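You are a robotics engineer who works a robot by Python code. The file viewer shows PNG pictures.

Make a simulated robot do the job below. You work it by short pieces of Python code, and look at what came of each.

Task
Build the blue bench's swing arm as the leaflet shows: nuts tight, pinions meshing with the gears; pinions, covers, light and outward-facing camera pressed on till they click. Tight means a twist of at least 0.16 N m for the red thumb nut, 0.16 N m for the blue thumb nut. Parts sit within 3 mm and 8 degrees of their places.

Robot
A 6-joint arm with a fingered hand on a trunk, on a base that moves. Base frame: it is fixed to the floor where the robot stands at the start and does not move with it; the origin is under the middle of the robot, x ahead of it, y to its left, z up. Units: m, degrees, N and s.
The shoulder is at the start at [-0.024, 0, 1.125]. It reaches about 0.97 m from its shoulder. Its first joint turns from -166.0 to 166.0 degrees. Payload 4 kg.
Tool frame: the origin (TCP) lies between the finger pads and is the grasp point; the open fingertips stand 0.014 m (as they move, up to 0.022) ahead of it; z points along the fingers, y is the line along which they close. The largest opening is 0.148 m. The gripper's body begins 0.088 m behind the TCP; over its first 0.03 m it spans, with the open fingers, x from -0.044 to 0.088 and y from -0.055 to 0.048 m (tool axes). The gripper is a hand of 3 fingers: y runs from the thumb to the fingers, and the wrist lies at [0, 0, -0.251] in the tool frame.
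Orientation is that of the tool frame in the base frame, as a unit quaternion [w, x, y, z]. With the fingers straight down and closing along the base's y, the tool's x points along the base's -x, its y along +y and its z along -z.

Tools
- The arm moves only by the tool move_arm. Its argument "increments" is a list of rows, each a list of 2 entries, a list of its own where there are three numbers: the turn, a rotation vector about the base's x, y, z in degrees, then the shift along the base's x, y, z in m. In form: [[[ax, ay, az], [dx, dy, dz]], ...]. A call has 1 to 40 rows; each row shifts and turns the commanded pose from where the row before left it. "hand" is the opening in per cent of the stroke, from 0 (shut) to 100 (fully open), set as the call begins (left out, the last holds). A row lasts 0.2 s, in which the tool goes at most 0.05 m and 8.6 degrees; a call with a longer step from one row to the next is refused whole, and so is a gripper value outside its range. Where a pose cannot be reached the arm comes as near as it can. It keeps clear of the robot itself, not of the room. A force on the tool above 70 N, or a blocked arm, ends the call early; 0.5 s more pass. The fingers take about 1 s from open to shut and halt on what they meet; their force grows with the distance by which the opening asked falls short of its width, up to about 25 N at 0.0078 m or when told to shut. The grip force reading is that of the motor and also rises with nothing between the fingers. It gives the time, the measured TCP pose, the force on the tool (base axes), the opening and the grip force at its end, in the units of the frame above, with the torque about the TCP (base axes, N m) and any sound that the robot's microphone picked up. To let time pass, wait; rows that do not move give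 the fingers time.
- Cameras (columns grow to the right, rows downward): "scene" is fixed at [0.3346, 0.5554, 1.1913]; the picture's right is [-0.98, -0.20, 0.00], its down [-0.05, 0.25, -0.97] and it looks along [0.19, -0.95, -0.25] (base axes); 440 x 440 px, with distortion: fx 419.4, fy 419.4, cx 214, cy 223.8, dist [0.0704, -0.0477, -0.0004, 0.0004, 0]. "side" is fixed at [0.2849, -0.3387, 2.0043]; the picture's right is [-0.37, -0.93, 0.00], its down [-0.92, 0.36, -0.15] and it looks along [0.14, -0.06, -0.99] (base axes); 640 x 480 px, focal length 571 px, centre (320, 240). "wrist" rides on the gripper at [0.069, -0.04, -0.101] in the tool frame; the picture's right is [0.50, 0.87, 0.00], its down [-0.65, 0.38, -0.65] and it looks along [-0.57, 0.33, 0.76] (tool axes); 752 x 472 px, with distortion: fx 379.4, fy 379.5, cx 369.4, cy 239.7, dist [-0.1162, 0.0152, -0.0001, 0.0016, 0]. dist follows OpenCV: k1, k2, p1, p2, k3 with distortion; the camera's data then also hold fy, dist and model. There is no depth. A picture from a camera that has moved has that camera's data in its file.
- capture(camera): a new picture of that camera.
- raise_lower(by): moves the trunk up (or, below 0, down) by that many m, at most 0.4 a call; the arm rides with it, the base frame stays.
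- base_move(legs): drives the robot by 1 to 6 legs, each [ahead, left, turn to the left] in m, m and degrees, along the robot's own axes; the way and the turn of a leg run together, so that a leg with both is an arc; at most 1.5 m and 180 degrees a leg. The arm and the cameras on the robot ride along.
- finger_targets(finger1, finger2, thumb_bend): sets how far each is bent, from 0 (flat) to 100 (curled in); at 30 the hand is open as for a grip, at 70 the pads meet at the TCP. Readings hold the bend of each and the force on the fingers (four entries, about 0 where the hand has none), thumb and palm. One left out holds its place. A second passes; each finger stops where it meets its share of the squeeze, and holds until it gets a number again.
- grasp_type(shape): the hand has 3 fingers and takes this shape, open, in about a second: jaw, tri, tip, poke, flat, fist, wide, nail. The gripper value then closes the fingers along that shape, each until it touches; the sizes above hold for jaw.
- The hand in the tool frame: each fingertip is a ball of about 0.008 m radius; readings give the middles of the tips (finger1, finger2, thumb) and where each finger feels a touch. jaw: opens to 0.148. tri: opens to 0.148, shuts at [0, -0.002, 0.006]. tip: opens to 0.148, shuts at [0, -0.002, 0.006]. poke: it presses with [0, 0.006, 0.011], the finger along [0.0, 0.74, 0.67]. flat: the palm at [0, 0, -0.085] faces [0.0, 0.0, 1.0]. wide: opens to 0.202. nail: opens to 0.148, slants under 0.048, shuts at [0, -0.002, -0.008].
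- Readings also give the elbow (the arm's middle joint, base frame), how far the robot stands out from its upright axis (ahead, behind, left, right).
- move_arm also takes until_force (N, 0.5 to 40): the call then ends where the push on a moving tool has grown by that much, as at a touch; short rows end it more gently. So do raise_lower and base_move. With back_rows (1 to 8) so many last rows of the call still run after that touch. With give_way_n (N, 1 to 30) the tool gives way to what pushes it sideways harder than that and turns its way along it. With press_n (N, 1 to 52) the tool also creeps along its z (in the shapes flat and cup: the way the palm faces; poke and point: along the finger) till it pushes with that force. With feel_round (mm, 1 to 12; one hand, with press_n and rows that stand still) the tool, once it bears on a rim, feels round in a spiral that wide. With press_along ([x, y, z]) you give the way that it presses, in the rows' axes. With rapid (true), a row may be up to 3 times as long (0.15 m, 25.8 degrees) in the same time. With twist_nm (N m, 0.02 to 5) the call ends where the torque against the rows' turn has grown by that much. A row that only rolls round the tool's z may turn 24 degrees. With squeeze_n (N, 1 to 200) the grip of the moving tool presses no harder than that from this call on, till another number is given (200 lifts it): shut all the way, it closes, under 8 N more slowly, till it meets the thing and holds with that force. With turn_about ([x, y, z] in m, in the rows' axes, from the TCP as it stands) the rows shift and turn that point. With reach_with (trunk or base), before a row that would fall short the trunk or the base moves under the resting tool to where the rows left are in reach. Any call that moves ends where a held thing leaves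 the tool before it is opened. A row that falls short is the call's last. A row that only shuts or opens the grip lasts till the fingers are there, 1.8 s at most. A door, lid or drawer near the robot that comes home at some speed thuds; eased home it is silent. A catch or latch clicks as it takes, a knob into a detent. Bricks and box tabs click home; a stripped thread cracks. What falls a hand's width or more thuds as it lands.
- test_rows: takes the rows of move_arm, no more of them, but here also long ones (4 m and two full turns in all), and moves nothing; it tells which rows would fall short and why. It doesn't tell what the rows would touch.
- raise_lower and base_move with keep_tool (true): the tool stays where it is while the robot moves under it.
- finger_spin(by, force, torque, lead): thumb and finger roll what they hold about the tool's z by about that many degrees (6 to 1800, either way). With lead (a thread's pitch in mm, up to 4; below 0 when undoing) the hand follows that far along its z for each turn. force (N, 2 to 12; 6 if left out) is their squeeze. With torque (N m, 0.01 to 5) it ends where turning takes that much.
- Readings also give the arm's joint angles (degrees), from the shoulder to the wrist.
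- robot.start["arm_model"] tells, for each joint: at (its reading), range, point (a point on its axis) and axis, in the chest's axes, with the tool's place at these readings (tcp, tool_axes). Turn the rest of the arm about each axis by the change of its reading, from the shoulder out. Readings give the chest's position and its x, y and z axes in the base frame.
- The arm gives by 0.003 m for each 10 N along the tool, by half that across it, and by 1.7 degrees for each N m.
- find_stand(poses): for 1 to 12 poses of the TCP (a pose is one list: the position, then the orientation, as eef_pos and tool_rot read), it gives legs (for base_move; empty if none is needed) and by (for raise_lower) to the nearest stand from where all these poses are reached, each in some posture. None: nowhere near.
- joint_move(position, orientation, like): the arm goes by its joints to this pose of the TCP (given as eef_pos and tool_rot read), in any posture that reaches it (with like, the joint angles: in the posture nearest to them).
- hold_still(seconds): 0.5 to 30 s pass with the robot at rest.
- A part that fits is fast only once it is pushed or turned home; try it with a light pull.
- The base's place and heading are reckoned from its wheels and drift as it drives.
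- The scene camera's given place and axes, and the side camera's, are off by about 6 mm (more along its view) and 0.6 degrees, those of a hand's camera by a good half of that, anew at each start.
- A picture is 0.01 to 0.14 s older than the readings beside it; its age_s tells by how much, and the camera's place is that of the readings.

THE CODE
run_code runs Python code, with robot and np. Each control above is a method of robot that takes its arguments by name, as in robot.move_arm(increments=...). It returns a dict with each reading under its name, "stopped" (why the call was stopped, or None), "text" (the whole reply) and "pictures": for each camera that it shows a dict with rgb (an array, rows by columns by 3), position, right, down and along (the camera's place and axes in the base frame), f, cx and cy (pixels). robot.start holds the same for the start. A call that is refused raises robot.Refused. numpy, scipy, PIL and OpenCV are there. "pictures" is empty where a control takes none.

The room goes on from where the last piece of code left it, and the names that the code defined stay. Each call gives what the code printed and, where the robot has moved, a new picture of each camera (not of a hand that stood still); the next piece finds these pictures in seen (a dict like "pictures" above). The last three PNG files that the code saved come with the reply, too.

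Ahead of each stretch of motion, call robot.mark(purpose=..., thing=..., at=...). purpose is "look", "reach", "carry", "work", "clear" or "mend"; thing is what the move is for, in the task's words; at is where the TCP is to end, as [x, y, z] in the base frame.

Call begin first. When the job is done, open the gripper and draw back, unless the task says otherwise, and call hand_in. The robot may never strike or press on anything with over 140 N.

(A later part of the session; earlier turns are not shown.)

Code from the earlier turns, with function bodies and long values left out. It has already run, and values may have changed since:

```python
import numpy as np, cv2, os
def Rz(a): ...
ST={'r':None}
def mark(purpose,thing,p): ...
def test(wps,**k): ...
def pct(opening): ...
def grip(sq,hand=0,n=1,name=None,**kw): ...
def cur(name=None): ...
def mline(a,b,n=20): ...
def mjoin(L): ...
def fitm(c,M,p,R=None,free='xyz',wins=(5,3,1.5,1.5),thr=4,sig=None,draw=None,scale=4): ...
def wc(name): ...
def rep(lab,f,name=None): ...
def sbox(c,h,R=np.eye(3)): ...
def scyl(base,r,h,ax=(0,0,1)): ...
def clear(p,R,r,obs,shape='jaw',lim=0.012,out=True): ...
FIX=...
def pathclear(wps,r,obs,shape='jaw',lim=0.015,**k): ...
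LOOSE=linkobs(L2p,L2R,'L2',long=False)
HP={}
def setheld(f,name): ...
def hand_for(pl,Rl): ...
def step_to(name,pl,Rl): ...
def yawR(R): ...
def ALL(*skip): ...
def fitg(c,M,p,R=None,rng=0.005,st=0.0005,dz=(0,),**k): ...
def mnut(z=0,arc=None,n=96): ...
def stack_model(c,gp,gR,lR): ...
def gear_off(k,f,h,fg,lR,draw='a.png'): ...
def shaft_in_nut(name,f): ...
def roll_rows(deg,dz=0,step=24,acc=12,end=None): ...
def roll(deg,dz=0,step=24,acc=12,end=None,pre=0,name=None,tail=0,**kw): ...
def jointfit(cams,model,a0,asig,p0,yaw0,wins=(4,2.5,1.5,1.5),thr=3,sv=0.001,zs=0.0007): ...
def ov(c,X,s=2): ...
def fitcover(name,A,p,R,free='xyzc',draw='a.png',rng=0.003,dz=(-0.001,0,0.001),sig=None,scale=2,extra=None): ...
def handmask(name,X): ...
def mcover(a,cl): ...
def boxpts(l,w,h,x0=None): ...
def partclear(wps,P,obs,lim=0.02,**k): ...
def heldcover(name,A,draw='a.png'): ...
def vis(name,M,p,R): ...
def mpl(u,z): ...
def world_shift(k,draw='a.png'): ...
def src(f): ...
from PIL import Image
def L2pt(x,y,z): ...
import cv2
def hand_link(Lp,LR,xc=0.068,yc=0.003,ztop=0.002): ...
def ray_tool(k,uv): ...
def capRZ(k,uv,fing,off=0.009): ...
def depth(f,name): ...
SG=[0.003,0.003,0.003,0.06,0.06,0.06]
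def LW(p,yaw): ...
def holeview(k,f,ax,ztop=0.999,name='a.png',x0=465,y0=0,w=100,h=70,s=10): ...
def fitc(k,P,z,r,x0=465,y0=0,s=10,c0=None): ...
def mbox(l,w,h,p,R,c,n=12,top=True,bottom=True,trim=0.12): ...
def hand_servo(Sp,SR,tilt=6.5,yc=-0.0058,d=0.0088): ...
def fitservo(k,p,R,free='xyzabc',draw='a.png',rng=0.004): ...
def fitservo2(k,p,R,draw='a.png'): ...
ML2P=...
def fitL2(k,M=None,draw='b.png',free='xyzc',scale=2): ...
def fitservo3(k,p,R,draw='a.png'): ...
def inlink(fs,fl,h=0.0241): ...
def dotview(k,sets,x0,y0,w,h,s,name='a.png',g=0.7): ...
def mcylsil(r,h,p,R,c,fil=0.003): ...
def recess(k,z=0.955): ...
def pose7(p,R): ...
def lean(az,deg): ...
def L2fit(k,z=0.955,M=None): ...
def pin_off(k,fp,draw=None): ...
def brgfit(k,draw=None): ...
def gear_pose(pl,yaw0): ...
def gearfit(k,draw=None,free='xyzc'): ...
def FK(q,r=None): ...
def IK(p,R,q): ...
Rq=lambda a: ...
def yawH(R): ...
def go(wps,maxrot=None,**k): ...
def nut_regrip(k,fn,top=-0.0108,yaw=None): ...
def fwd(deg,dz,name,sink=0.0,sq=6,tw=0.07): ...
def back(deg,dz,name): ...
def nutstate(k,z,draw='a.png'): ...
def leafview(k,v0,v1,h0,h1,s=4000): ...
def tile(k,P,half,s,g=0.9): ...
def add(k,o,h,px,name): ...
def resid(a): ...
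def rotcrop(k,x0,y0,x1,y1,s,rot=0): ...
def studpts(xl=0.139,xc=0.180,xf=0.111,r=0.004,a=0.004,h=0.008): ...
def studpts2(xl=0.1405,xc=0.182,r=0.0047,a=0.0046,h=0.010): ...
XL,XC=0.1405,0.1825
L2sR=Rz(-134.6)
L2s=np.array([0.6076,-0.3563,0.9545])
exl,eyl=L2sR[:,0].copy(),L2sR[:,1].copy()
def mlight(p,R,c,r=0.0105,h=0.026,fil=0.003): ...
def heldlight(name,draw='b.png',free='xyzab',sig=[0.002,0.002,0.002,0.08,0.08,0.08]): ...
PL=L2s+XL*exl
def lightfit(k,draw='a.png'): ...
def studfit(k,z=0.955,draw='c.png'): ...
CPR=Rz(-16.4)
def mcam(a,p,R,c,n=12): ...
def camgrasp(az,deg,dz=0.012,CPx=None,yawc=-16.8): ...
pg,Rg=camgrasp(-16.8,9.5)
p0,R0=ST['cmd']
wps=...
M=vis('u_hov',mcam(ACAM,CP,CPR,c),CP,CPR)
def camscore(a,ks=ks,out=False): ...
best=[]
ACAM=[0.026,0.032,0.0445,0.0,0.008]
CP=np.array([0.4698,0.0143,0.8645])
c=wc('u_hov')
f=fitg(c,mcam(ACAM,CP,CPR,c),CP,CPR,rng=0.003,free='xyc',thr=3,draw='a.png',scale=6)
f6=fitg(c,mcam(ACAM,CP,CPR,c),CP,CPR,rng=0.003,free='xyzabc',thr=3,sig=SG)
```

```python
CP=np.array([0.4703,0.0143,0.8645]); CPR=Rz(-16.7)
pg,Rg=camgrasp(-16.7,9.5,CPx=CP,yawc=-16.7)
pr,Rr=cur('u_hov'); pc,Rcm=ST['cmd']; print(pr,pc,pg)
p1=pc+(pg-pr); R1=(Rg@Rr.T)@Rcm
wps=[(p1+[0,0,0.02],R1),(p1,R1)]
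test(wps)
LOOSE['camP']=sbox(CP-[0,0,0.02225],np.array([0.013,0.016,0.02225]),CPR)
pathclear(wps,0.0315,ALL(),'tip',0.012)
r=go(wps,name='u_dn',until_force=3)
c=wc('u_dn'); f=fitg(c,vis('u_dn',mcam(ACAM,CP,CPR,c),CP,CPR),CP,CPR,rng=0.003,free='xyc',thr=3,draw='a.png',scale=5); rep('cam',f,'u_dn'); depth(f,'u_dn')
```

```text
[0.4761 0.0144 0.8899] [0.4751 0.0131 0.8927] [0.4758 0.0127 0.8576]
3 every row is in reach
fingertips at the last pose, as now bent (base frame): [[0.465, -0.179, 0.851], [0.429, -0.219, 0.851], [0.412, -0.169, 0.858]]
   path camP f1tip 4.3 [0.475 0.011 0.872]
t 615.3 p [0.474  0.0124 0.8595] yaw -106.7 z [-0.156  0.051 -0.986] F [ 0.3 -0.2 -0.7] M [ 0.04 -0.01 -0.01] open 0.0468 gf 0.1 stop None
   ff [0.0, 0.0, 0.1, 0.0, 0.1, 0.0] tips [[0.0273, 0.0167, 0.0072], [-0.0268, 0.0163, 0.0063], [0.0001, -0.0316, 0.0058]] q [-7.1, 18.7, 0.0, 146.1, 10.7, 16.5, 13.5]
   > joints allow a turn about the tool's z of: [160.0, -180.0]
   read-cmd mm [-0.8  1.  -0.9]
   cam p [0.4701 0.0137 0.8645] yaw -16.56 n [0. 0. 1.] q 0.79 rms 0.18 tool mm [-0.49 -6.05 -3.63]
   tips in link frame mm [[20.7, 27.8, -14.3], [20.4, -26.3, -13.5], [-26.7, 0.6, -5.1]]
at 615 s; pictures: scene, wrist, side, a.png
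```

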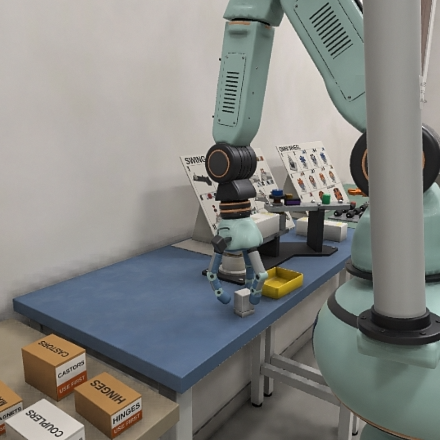

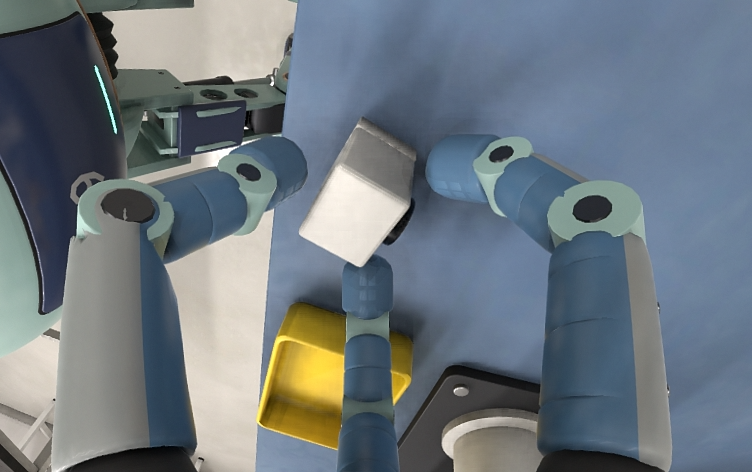

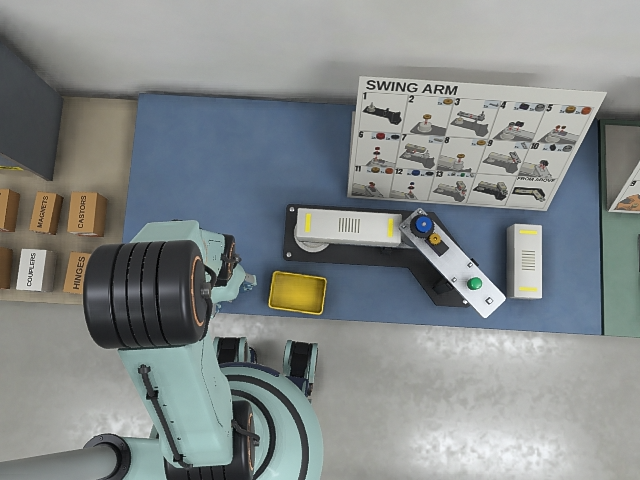

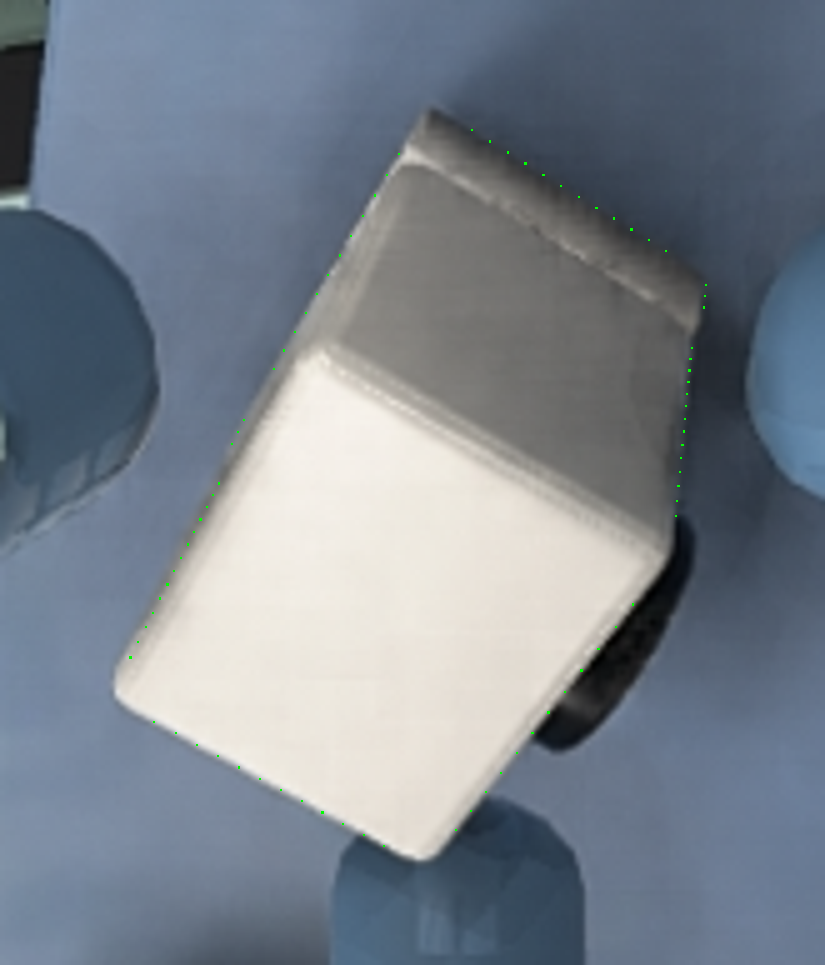

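```python
pc,Rcm=ST['cmd']
wps=[(pc+[0,-0.0005,-0.0045],Rcm)]; test(wps)
r=go(wps,quiet=True)
r=grip(7,hand=0,n=1,name='u_g')
def camfit(k,p,R,free='xyzabc',draw='a.png',sig=[0.003,0.003,0.003,0.06,0.06,0.06],rng=0.003,mask=True):
    c=wc(k); M=mcam(ACAM,p,R,c)
    if mask: M=vis(k,M,p,R)
    f=fitg(c,M,p,R,rng=rng,free=free,thr=3,draw=draw,scale=5,sig=sig[:len(free)] if len(free)==6 else None); rep('cam',f,k); return f
fg=camfit('u_g',f['p'],f['R'],mask=False); depth(fg,'u_g')
```

```text
1 every row is in reach
fingertips at the last pose, as now bent (base frame): [[0.464, -0.18, 0.846], [0.429, -0.22, 0.846], [0.412, -0.169, 0.854]]
t 617.1 p [0.4752 0.0107 0.8549] yaw -106.7 z [-0.156  0.051 -0.986] F [0.4 0.2 1.1] M [ 0.02  0.02 -0.03] open 0.0335 gf 7.0 stop None
   ff [5.1, 4.7, 0.1, 0.1, 5.2, 0.0] tips [[0.0196, 0.0123, 0.0064], [-0.0207, 0.0117, 0.0049], [0.0008, -0.0242, 0.0055]] q [-6.9, 19.6, 0.0, 146.1, 11.2, 15.6, 12.6]
   > mean force: [0.05, 0.04, 0.04]
   > touch: [[0.0147, 0.0085, 0.0055], [-0.0169, 0.0064, 0.0058], [0.0, -0.0189, 0.0055]]
   > joints allow a turn about the tool's z of: [160.0, -180.0]
   cam p [0.4692 0.0111 0.8631] yaw -18.18 n [0.016 0.006 1.   ] q 0.73 rms 0.25 tool mm [-2.13 -7.38 -6.76]
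   tips in link frame mm [[16.9, 22.4, -15.7], [17.6, -17.9, -14.6], [-18.5, 2.6, -9.6]]
at 617 s; pictures: scene, wrist, side, a.png
```

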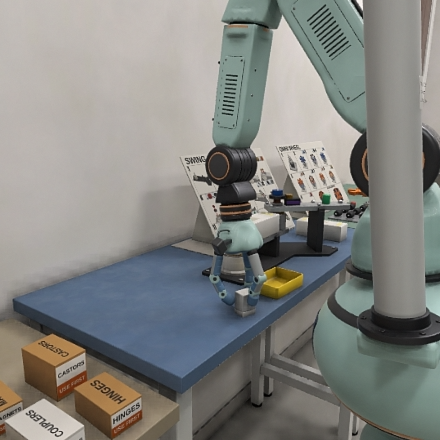

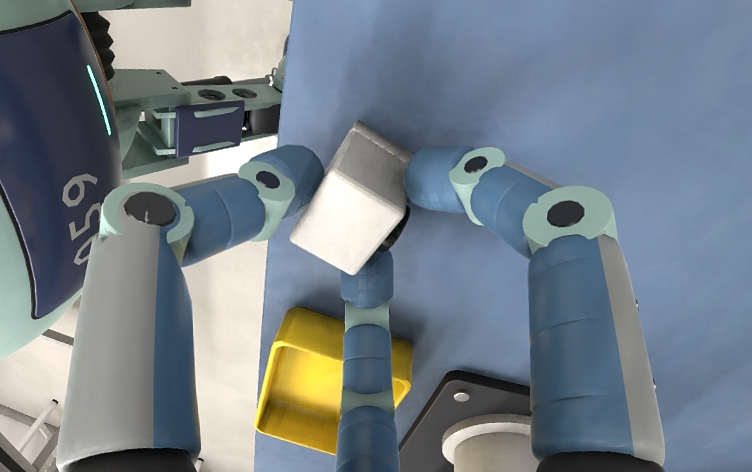

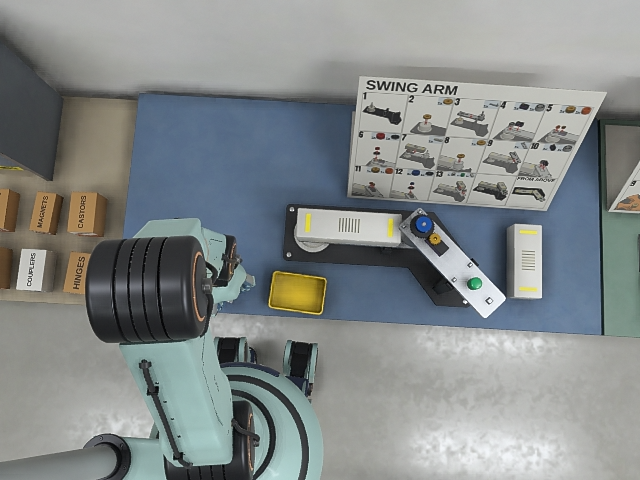

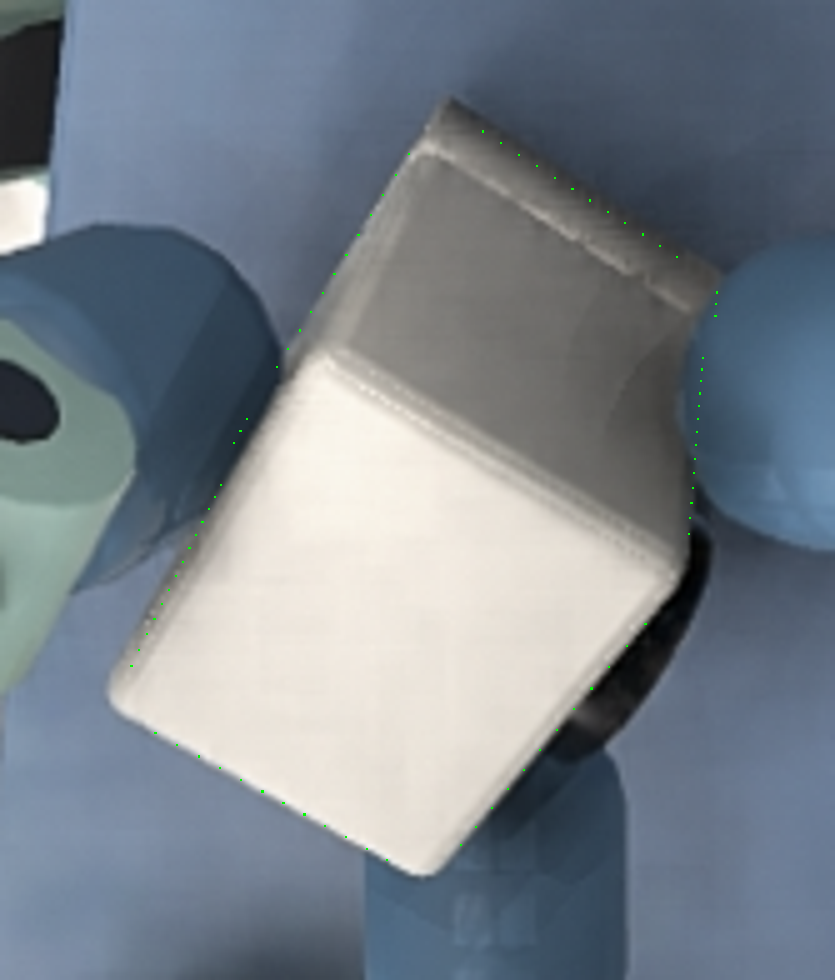

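```python
PC=L2s+XC*exl
mark('carry','camera',PC+[0,0,0.035])
pc,Rcm=ST['cmd']
wps=[(pc+[0.003,-0.002,0.025],Rcm)]; test(wps)
r=go(wps,name='u_l',squeeze_n=10)
def chroma(k):
    c=dict(wc(k)); x=c['rgb'].astype(float); g=np.clip(128+(x[...,0]-x[...,2])/(x.sum(2)+30)*500,0,255)
    c['rgb']=np.repeat(g[...,None],3,2).astype(np.uint8); return c
Image.fromarray(np.vstack([np.hstack([cv2.resize(wc(k)['rgb'][105:290,275:430],None,fx=3,fy=3,interpolation=cv2.INTER_CUBIC) for k in ['u_dn','u_g','u_l']]),np.hstack([cv2.resize(chroma(k)['rgb'][105:290,275:430],None,fx=3,fy=3,interpolation=cv2.INTER_CUBIC) for k in ['u_dn','u_g','u_l']])])).save('c.png')
```

```text
3 every row is in reach
fingertips at the last pose, as now bent (base frame): [[0.459, -0.185, 0.872], [0.432, -0.215, 0.873], [0.418, -0.176, 0.878]]
t 618.0 p [0.4791 0.009  0.8797] yaw -106.7 z [-0.156  0.051 -0.986] F [ 0.4 -0.  -0.6] M [ 0.01 -0.03 -0.04] open 0.0334 gf 9.8 stop None
   ff [8.0, 7.0, 0.0, 0.0, 8.2, 0.0] tips [[0.0188, 0.0113, 0.0055], [-0.0208, 0.0119, 0.0054], [-0.0004, -0.0239, 0.0053]] q [-6.6, 14.9, 0.0, 145.7, 8.5, 20.7, 15.1]
   > touch: [[0.0145, 0.0083, 0.0064], [-0.0176, 0.0077, 0.0053], [0.0001, -0.0188, 0.0051]]
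   > joints allow a turn about the tool's z of: [160.0, -190.0]
   read-cmd mm [ 1.2  0.1 -1.2]
at 618 s; pictures: scene, wrist, side, c.png
```

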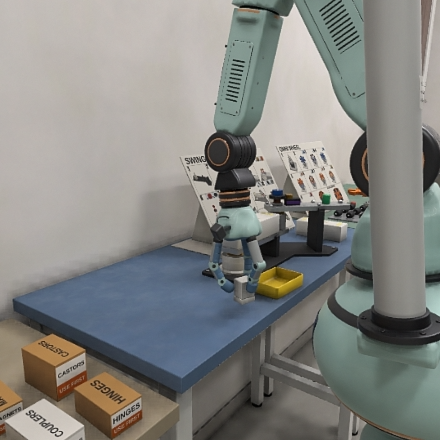

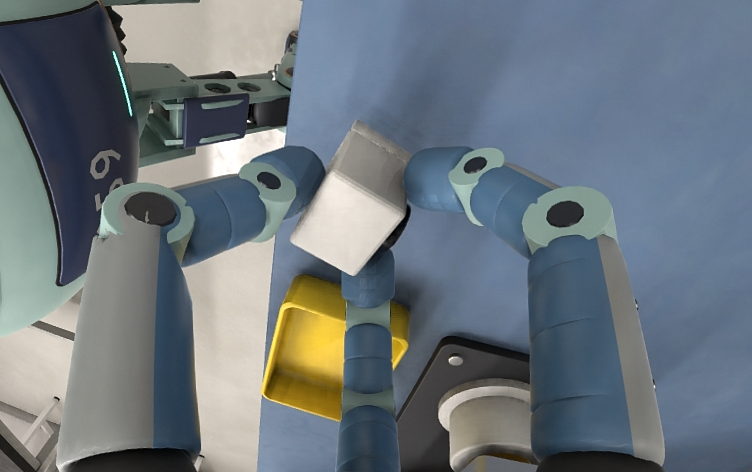

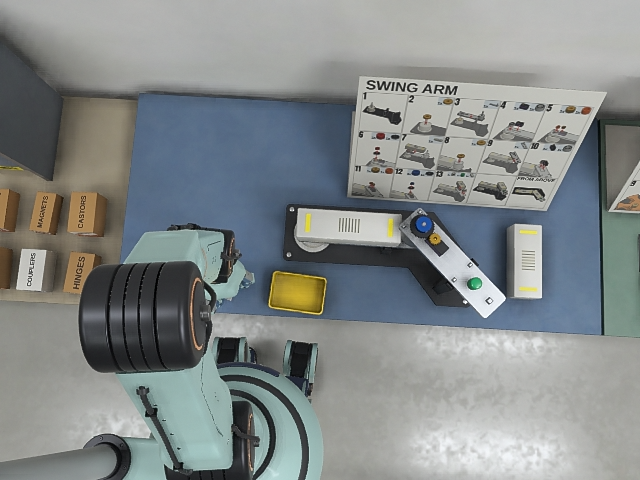

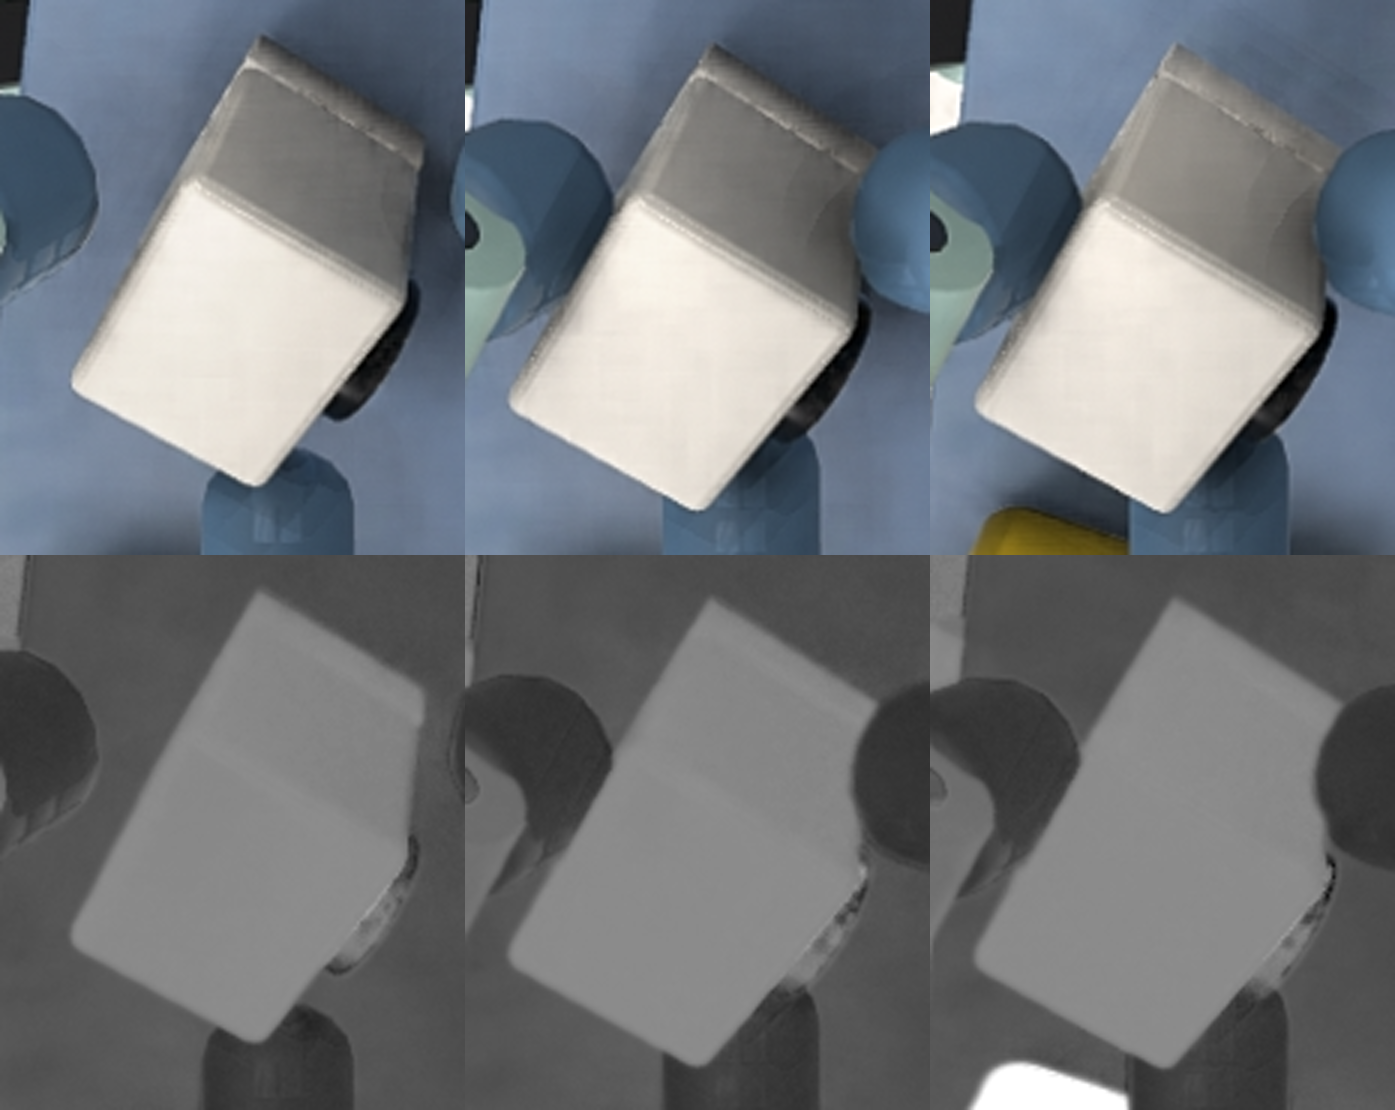

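```python
def chroma(k):
    c=dict(wc(k)); x=c['rgb'].astype(float); g=np.clip(128+(x[...,0]-x[...,2])/(x.sum(2)+30)*500,0,255)
    w=np.clip((x.sum(2)/3-35)/60,0,1); g=np.where(g>85,85+(g-85)*w,g)
    c['rgb']=np.repeat(np.clip((g-60)*2.5,0,255)[...,None],3,2).astype(np.uint8); return c
def mcam2(p,R,c,held):
    M=mcam(ACAM,p,R,c); P=M[0]
    ok=np.ones(len(P),bool)
    if held: ok&=~((P[:,0]>0.012)&(P[:,1]>0.015)&(P[:,2]<-0.003))
    return M[0][ok],M[1][ok]
F={}
for k,held in (('u_hov',0),('u_dn',0),('u_g',1)):
    c=chroma(k); p=np.array([0.4698,0.0128,0.8645]); R=Rz(-17.5)
    f3=fitg(c,mcam2(p,R,c,held),p,R,rng=0.003,free='xyc',thr=3); rep(k+' 3',f3,k)
    f6=fitg(c,mcam2(p,R,c,held),f3['p'],f3['R'],rng=0.001,free='xyzabc',thr=3,sig=[0.004]*3+[0.1]*3); rep(k+' 6',f6,k); F[k]=(f3,f6)
    for ff in (f3,f6):
        pp,RR=cur(k); print('        bottom tool',(RR.T@(ff['p']-0.0445*ff['R'][:,2]-pp)*1000).round(1),'n tool',(RR.T@ff['R'][:,2]).round(3))
setheld(F['u_g'][0],'u_g')
k='u_l'; c=chroma(k); pp,RR=cur(k); p=pp+RR@HP['t']; R=RR@HP['R']
ff=fitg(c,mcam2(p,R,c,1),p,R,rng=0.001,free='xyzabc',thr=3,sig=[0.004]*3+[0.1]*3,draw='a.png',scale=5); rep(k,ff,k)
print('        bottom tool',(RR.T@(ff['p']-0.0445*ff['R'][:,2]-pp)*1000).round(1),'n tool',(RR.T@ff['R'][:,2]).round(3)); depth(ff,k)
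```

```text
u_hov 3 p [0.4701 0.0134 0.8645] yaw -17.93 n [0. 0. 1.] q 0.70 rms 0.33 tool mm [-2.56 -1.04 25.98]
   u_hov 6 p [0.4701 0.0159 0.8665] yaw -16.25 n [-0.002  0.053  0.999] q 0.85 rms 0.27 tool mm [-0.16 -2.16 24.14]
        bottom tool [-2.3  6.4 69.9] n tool [-0.006 -0.167 -0.986]
        bottom tool [-2.1  6.  67.8] n tool [ 0.043 -0.184 -0.982]
   u_dn 3 p [0.4699 0.0134 0.8645] yaw -17.58 n [0. 0. 1.] q 0.76 rms 0.31 tool mm [-0.75 -6.17 -3.61]
   u_dn 6 p [0.4702 0.0146 0.8654] yaw -17.28 n [0.011 0.034 0.999] q 0.83 rms 0.29 tool mm [ 0.47 -6.38 -4.49]
        bottom tool [-0.9  1.1 40.3] n tool [ 0.003 -0.164 -0.986]
        bottom tool [-1.3  0.9 39.4] n tool [ 0.039 -0.163 -0.986]
   u_g 3 p [0.4688 0.0121 0.8645] yaw -18.42 n [0. 0. 1.] q 0.57 rms 0.26 tool mm [-1.28 -8.31 -8.06]
   u_g 6 p [0.4693 0.0145 0.8665] yaw -18.31 n [0.011 0.047 0.999] q 0.78 rms 0.24 tool mm [ 1.12 -8.83 -9.96]
        bottom tool [-1.4 -1.1 35.8] n tool [ 0.003 -0.163 -0.987]
        bottom tool [-1.1 -1.5 33.9] n tool [ 0.051 -0.165 -0.985]
   u_l p [0.4727 0.0121 0.891 ] yaw -17.99 n [0.011 0.029 1.   ] q 0.83 rms 0.19 tool mm [  1.09  -8.8  -10.47]
        bottom tool [-0.4 -1.7 33.4] n tool [ 0.034 -0.16  -0.986]
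   tips in link frame mm [[16.9, 18.7, -18.4], [18.4, -20.8, -19.7], [-17.4, -1.4, -13.2]]
at 618 s; pictures: a.png
```

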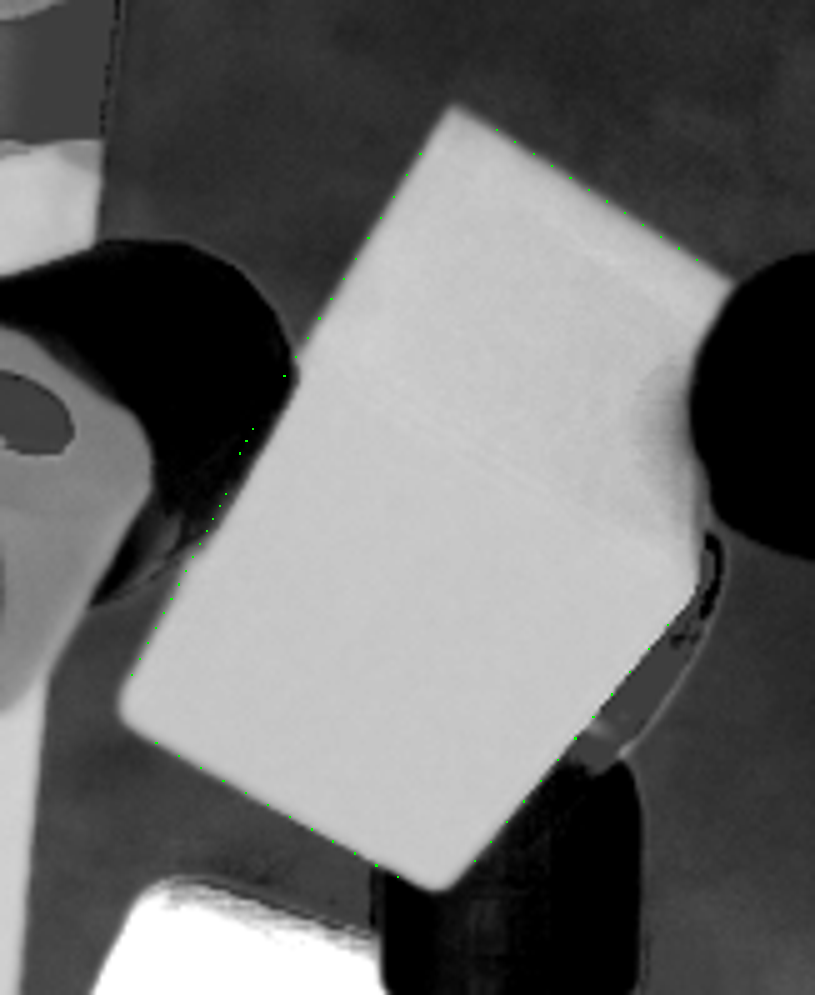

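```python
pp,RR=cur('u_l')
n_=np.array([-0.012,-0.159,-0.987]); n_/=np.linalg.norm(n_)
x_=RR.T@Rz(-18.0)[:,0]; x_-=n_*(x_@n_); x_/=np.linalg.norm(x_)
HP['R']=np.column_stack([x_,np.cross(n_,x_),n_]); HP['t']=np.array([-0.0007,-0.0013,0.0352])+0.0445*n_
print(HP['t'],HP['R'].round(3))
# square stud and light as the picture t_r shows them
c=wc('t_r'); fl_=fitg(c,mcylsil(0.0106,0.026,PL+[0,0,0.0265],np.eye(3),c),PL+[0,0,0.0265],free='xy',thr=3); rep('light',fl_,'t_r')
P=studpts2(XL,XC,h=0.009)@L2sR.T+L2s+[0,0,0.0005]+(fl_['p']-PL)*[1,1,0]
dotview('t_r',[(P,(255,0,0))],220,150,200,140,6,name='b.png',g=1.3)
ph,Rh=hand_for(PC+[0,0,0.0445+0.018],L2sR); print(ph,yawH(Rh),Rh[:,2])
p0,R0=ST['cmd']
def mid(t): return Rz(-116.6*t)@R0
wps=[(p0+[0.008,-0.012,0.06],mid(0.08)),(np.array([0.50,-0.12,1.03]),mid(0.35)),(np.array([0.47,-0.36,1.05]),mid(0.8)),(ph+[0,0.005,0.028],Rh),(ph,Rh)]
test(wps); pathclear(wps,0.024,ALL('camP'),'tip',0.03)
Pc=boxpts(0.036,0.032,-0.0445); partclear(wps,Pc,ALL('camP'),0.03)
ps,Rs=hand_for(PC+[0,0,0.0445],L2sR); clear(ps,Rs,0.024,ALL('camP'),'tip',0.03); clear(ps,Rs,0.030,ALL('camP'),'tip',0.03)
```

```text
[-0.0012 -0.0084 -0.0087] [[-0.023  1.    -0.012]
 [ 0.987  0.021 -0.159]
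 [-0.159 -0.016 -0.987]]
   light p [ 0.5111 -0.4565  0.981 ] yaw 0.00 n [0. 0. 1.] q 0.62 rms 0.30 tool mm [-0.26  1.5  -5.82]
[ 0.4756 -0.492   1.007 ] 136.72376448336854 [ 0.1004  0.1239 -0.9872]
19 every row is in reach
fingertips at the last pose, as now bent (base frame): [[0.221, -0.668, 0.998], [0.207, -0.632, 0.999], [0.247, -0.638, 1.005]]
   path lightS thtip 19.2 [ 0.476 -0.492  1.007]
   part L2studs 10.2 [ 0.476 -0.492  1.007]
   part lightS 12.9 [ 0.476 -0.49   1.019]
   part L2plate 18.2 [ 0.476 -0.492  1.007]
   part bench 26.0 [0.478 0.009 0.881]
   clr lightS:thtip 6.0 L2studs:f1tip 15.7 L2plate:f1tip 18.4
   clr lightS:thtip 1.7 L2studs:f1tip 17.4 L2plate:f1tip 18.0
at 618 s; pictures: scene, wrist, side, b.png
```

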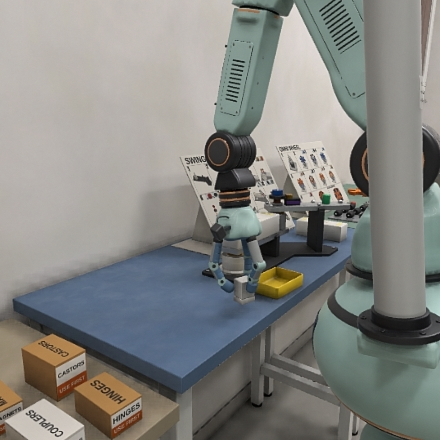

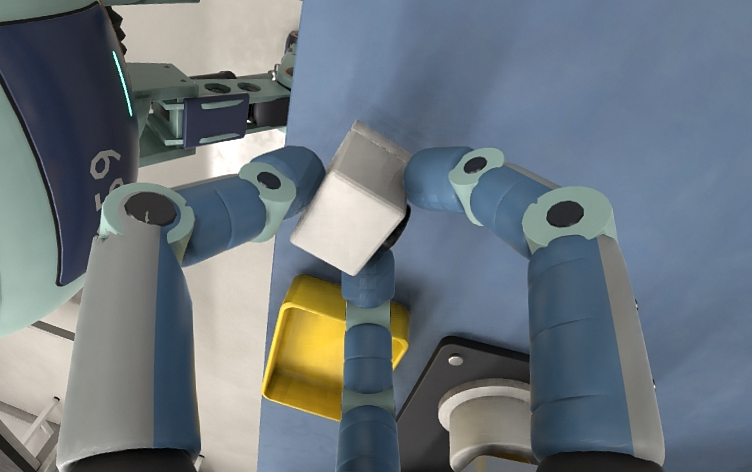

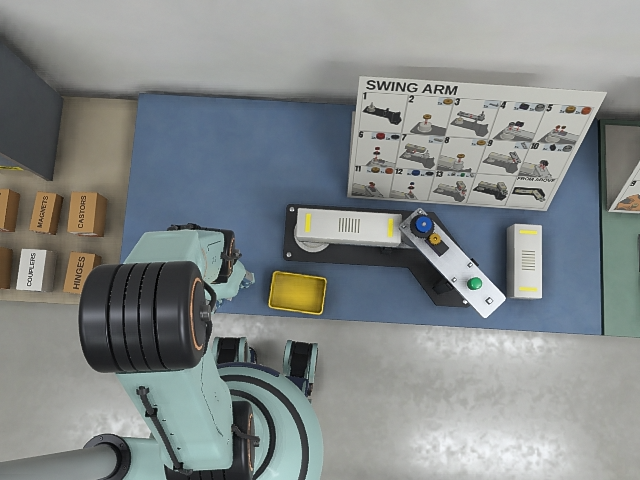

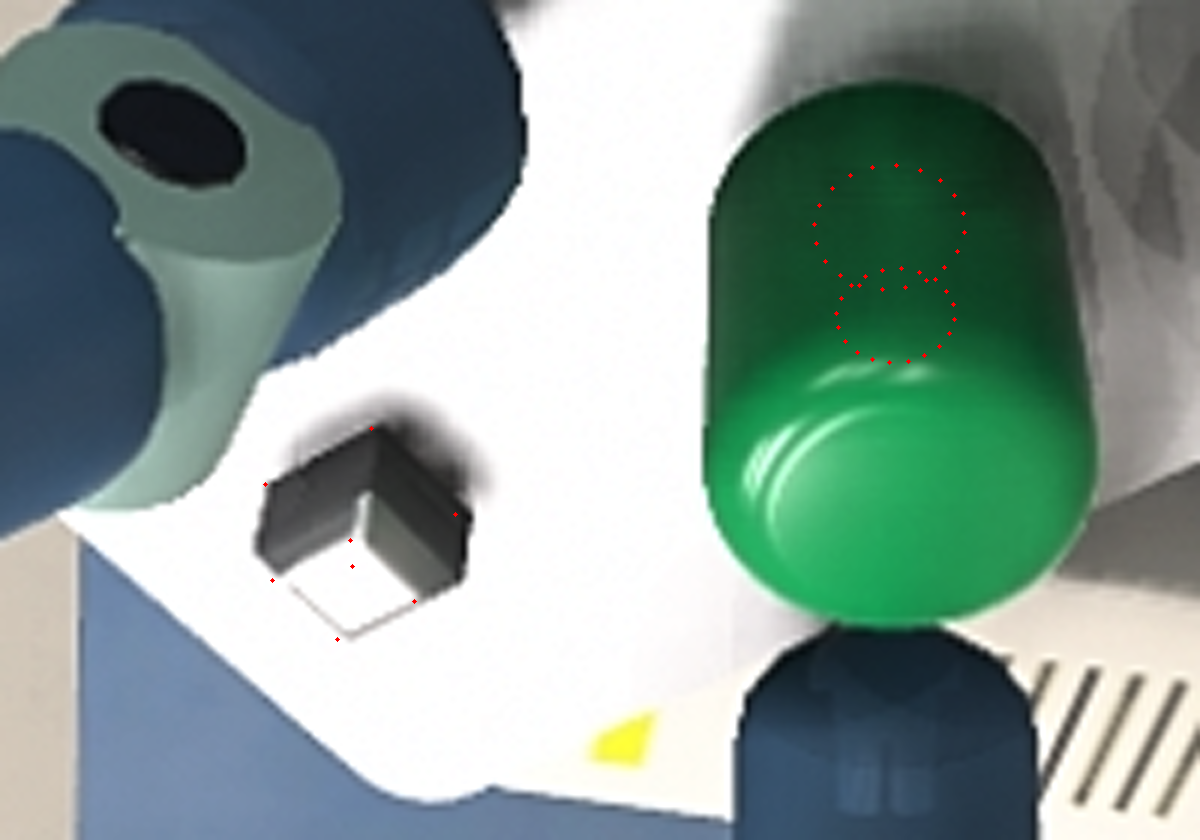

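```python
XC=0.182; PC=L2s+XC*exl
ph,Rh=hand_for(PC+[0,0,0.0445+0.018],L2sR)
wps=wps[:3]+[(ph+[0,0.005,0.028],Rh),(ph,Rh)]
r=go(wps,maxrot=125,name='u_h')
c=wc('u_h'); pp,RR=cur('u_h'); p=pp+RR@HP['t']; R=RR@HP['R']
M=mcam2(p,R,c,1); X=M[0]@R.T+p
Lk=vis('u_h',ML2P,L2s,L2sR)[0]@L2sR.T+L2s+[0,0,0.0005]
P=studpts2(XL,XC,h=0.009)@L2sR.T+L2s+[0,0,0.0005]
dotview('u_h',[(X,(255,0,0)),(Lk,(0,255,0)),(P,(255,0,255))],130,0,400,300,3,name='a.png',g=1.2)
```

```text
t 622.2 p [ 0.4751 -0.491   1.0066] yaw 136.2 z [ 0.1    0.127 -0.987] F [ 0.2 -0.   0.4] M [-0.04  0.01 -0.02] open 0.033 gf 9.7 stop None
   ff [7.8, 6.9, 0.0, 0.0, 9.7, 0.0] tips [[0.019, 0.011, 0.0064], [-0.0194, 0.0109, 0.0046], [-0.0001, -0.0251, 0.0055]] q [68.1, 29.0, 0.0, 93.4, 17.5, 60.7, 56.3]
   > touch: [[0.0146, 0.0067, 0.0058], [-0.0173, 0.008, 0.0058], [-0.0004, -0.0186, 0.0045]]
   > joints allow a turn about the tool's z of: [110.0, -220.0]
   read-cmd mm [-0.8  0.7 -0.4]
at 622 s; pictures: scene, wrist, side, a.png
```

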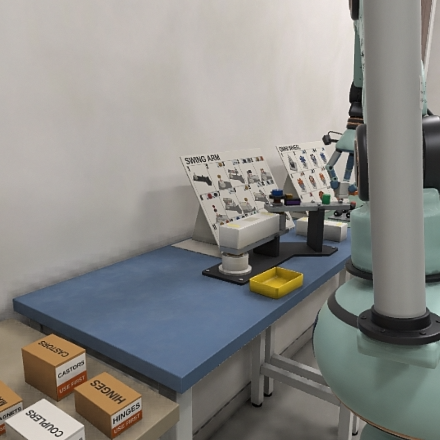

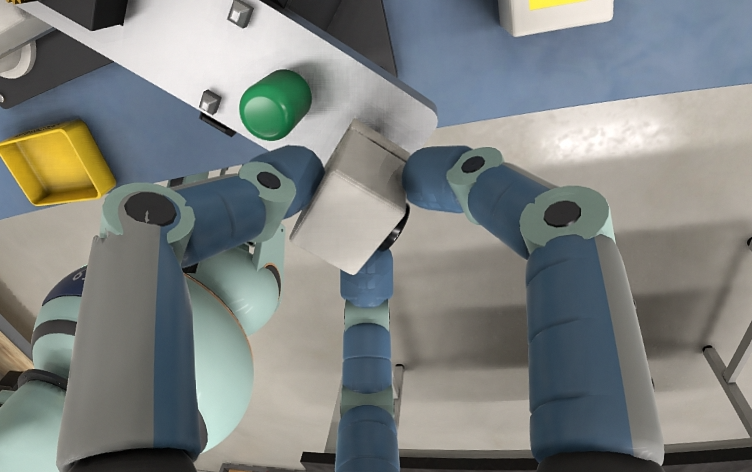

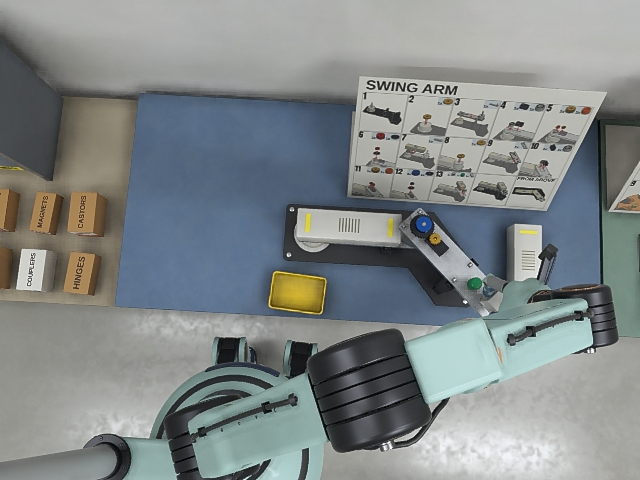

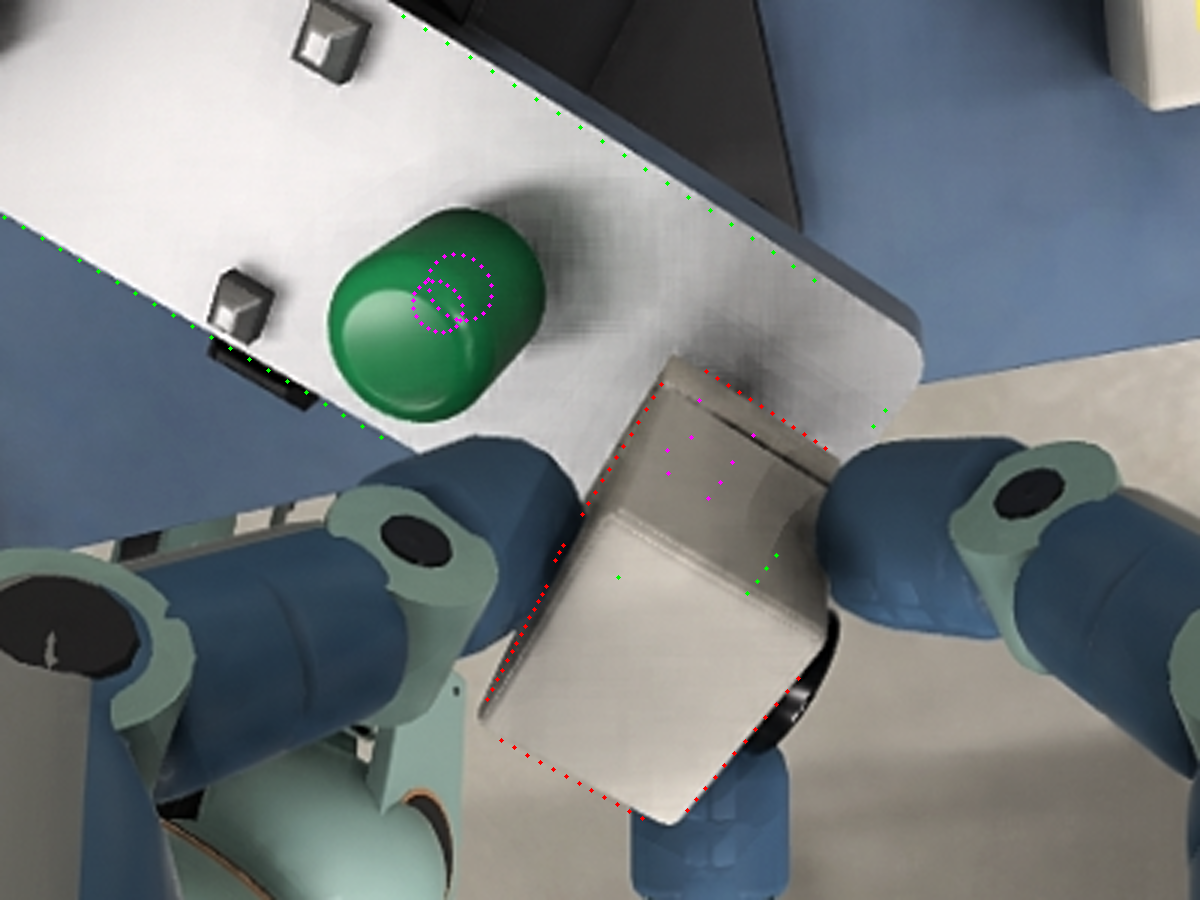

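```python
c=wc('u_h')
Mk=mjoin([mline((0.075,0.028,0),(0.194,0.028,0),50),mline((0.04,-0.028,0),(0.104,-0.028,0),24),mline((0.126,-0.028,0),(0.15,-0.028,0),10),mline((0.200,0.013,0),(0.200,0.022,0),12)])
for z in (0.955,0.956):
    fk=fitg(c,Mk,L2s*[1,1,0]+[0,0,z],L2sR,rng=0.004,free='xyc',thr=3); rep('link z%.3f'%z,fk); print('   stud',(fk['p']+fk['R']@[XC,0,0]).round(4),' light',(fk['p']+fk['R']@[XL,0,0]).round(4))
fk=fitg(c,Mk,L2s,L2sR,rng=0.004,dz=(0,0.001,0.002),free='xyzc',thr=3,draw='b.png',scale=2); rep('link',fk); print('   stud',(fk['p']+fk['R']@[XC,0,0]).round(4),' light',(fk['p']+fk['R']@[XL,0,0]).round(4))
for z in (0.981,0.982):
    p=PL*[1,1,0]+[0,0,z]; fl_=fitg(c,mcylsil(0.0106,0.026,p,np.eye(3),c),p,rng=0.004,free='xy',thr=3); rep('light',fl_)
Image.fromarray(np.hstack([cv2.resize(wc(k)['rgb'][105:290,275:430],None,fx=5,fy=5,interpolation=cv2.INTER_CUBIC) for k in ['u_l','u_h']])).save('c.png')
```

```text
link z0.955 p [ 0.6103 -0.3534  0.955 ] yaw -134.20 n [0. 0. 1.] q 0.73 rms 0.10
   stud [ 0.4834 -0.4839  0.955 ]  light [ 0.5124 -0.4541  0.955 ]
   link z0.956 p [ 0.6072 -0.3579  0.956 ] yaw -134.40 n [0. 0. 1.] q 0.77 rms 0.30
   stud [ 0.4798 -0.4879  0.956 ]  light [ 0.5089 -0.4582  0.956 ]
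   link p [ 0.6039 -0.3597  0.9548] yaw -134.16 n [0. 0. 1.] q 0.71 rms 0.12
   stud [ 0.4771 -0.4903  0.9548]  light [ 0.506  -0.4605  0.9548]
   light p [ 0.5086 -0.4582  0.981 ] yaw 0.00 n [0. 0. 1.] q 0.71 rms 0.29
   light p [ 0.5089 -0.4586  0.982 ] yaw 0.00 n [0. 0. 1.] q 0.85 rms 0.30
at 622 s; pictures: b.png, c.png
```

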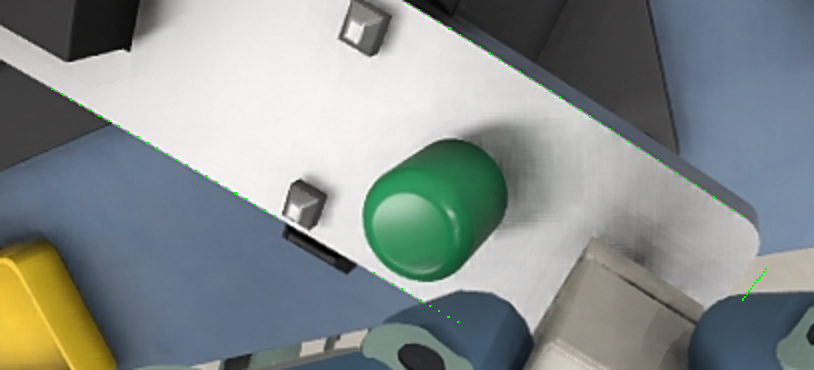

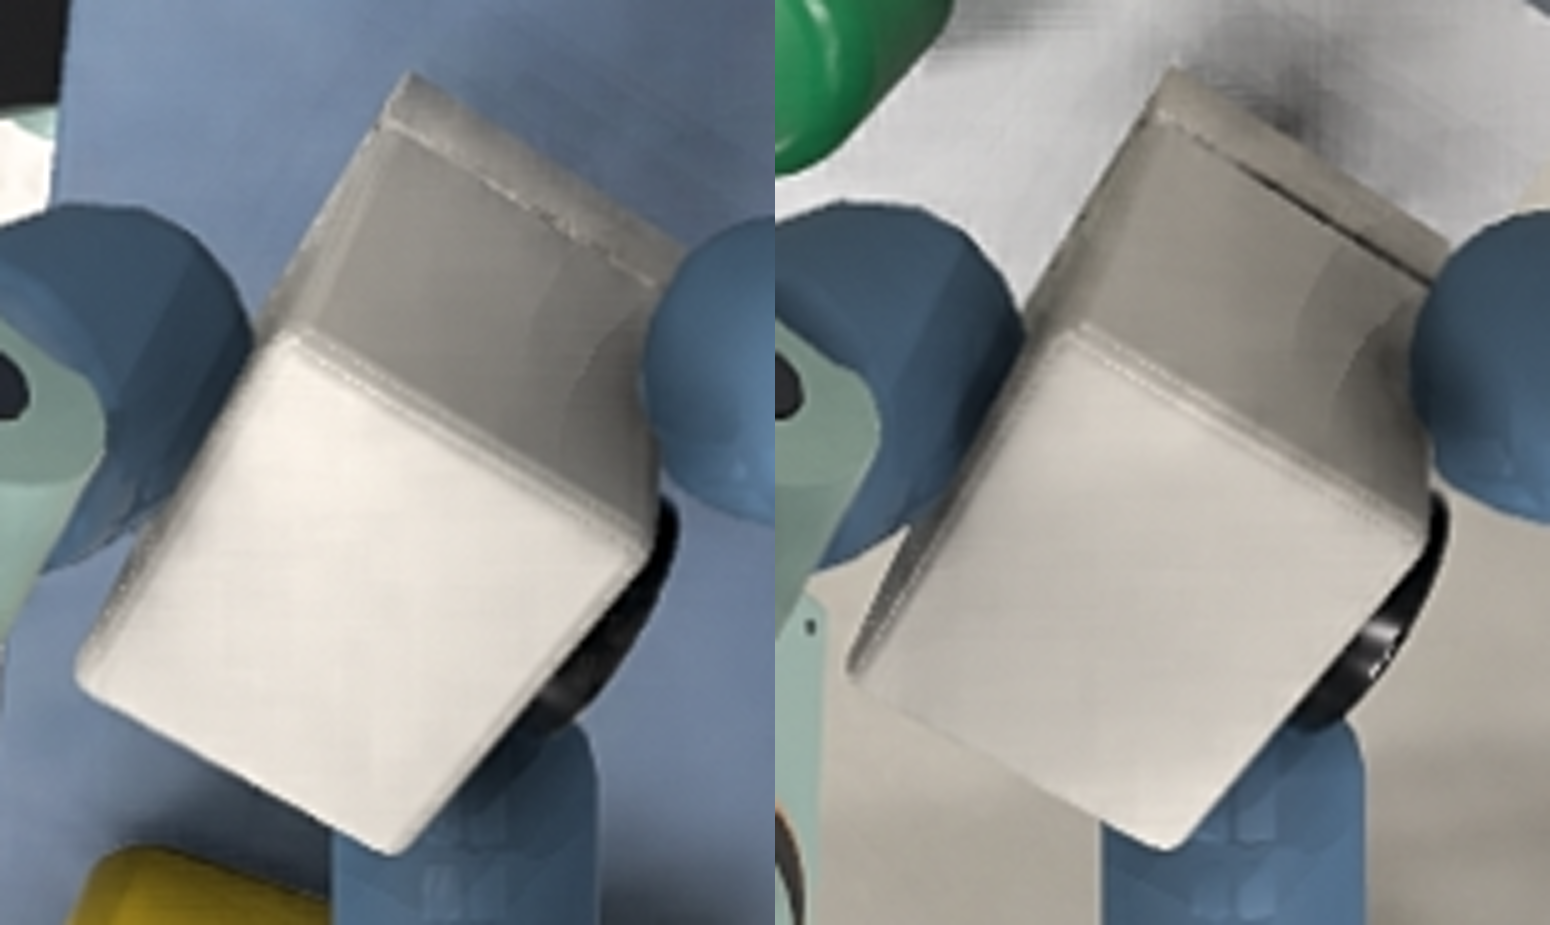

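```python
HP['t']=HP['t']-0.0006*HP['R'][:,0]
pp,RR=cur('u_h'); p=pp+RR@HP['t']; R=RR@HP['R']; b=p-0.0445*R[:,2]
SQ=np.array([0.4797,-0.4880,0.955]); RS=Rz(-134.3)
print('bottom',b.round(4),'n',R[:,2].round(3),'yaw',yawR(R),'diff link frame',(RS.T@(b-SQ)*1000).round(1))
p1,R1=step_to('u_h',SQ+[0,0,0.0445+0.011],RS); p2=p1+[0,0,-0.013]
print(ST['cmd'][0],p1,p2); test([(p1,R1),(p2,R1)])
mark('work','camera',p2)
r=go([(p1,R1),(p2,R1)],name='u_i',until_force=4,squeeze_n=12)
pp,RR=cur('u_i'); p=pp+RR@HP['t']; R=RR@HP['R']; b=p-0.0445*R[:,2]; print('bottom - stud',(RS.T@(b-SQ)*1000).round(1))
Image.fromarray(np.hstack([cv2.resize(wc(k)['rgb'][105:290,275:430],None,fx=5,fy=5,interpolation=cv2.INTER_CUBIC) for k in ['u_h','u_i']])).save('c.png')
```

```text
bottom [ 0.4781 -0.4865  0.9713] n [ 0.001 -0.006  1.   ] yaw -134.98251417165892 diff link frame [ 0.  -2.1 16.3]
[ 0.4759 -0.4917  1.007 ] [ 0.4775 -0.493   1.0018] [ 0.4775 -0.493   0.9888]
2 every row is in reach
fingertips at the last pose, as now bent (base frame): [[0.224, -0.669, 0.98], [0.209, -0.633, 0.981], [0.249, -0.638, 0.987]]
t 623.7 p [ 0.4768 -0.4919  0.9897] yaw 136.7 z [ 0.102  0.119 -0.988] F [-0.2  0.  -0.5] M [-0.08  0.02 -0.02] open 0.0342 gf 12.1 stop stopped in row 2: the force on the tool changed by as much as was asked; the commanded pose now lies on the row's line, as far along as the tool got
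   ff [9.8, 8.2, 0.0, 0.0, 12.3, 0.0] tips [[0.0194, 0.0107, 0.005], [-0.0205, 0.0106, 0.0048], [-0.0001, -0.0251, 0.0055]] q [67.7, 30.1, 0.0, 94.4, 18.0, 58.1, 55.2]
   > touch: [[0.0146, 0.0065, 0.0058], [-0.0174, 0.0061, 0.0061], [0.0006, -0.0205, 0.0038]]
   > joints allow a turn about the tool's z of: [110.0, -220.0]
   > heard: snap
   > stopped in row 2: the force on the tool changed by as much as was asked; the commanded pose now lies on the row's line, as far along as the tool got
   read-cmd mm [0. 0. 0.]
bottom - stud [-1.5  0.1  0.8]
at 624 s; pictures: scene, wrist, side, c.png
```

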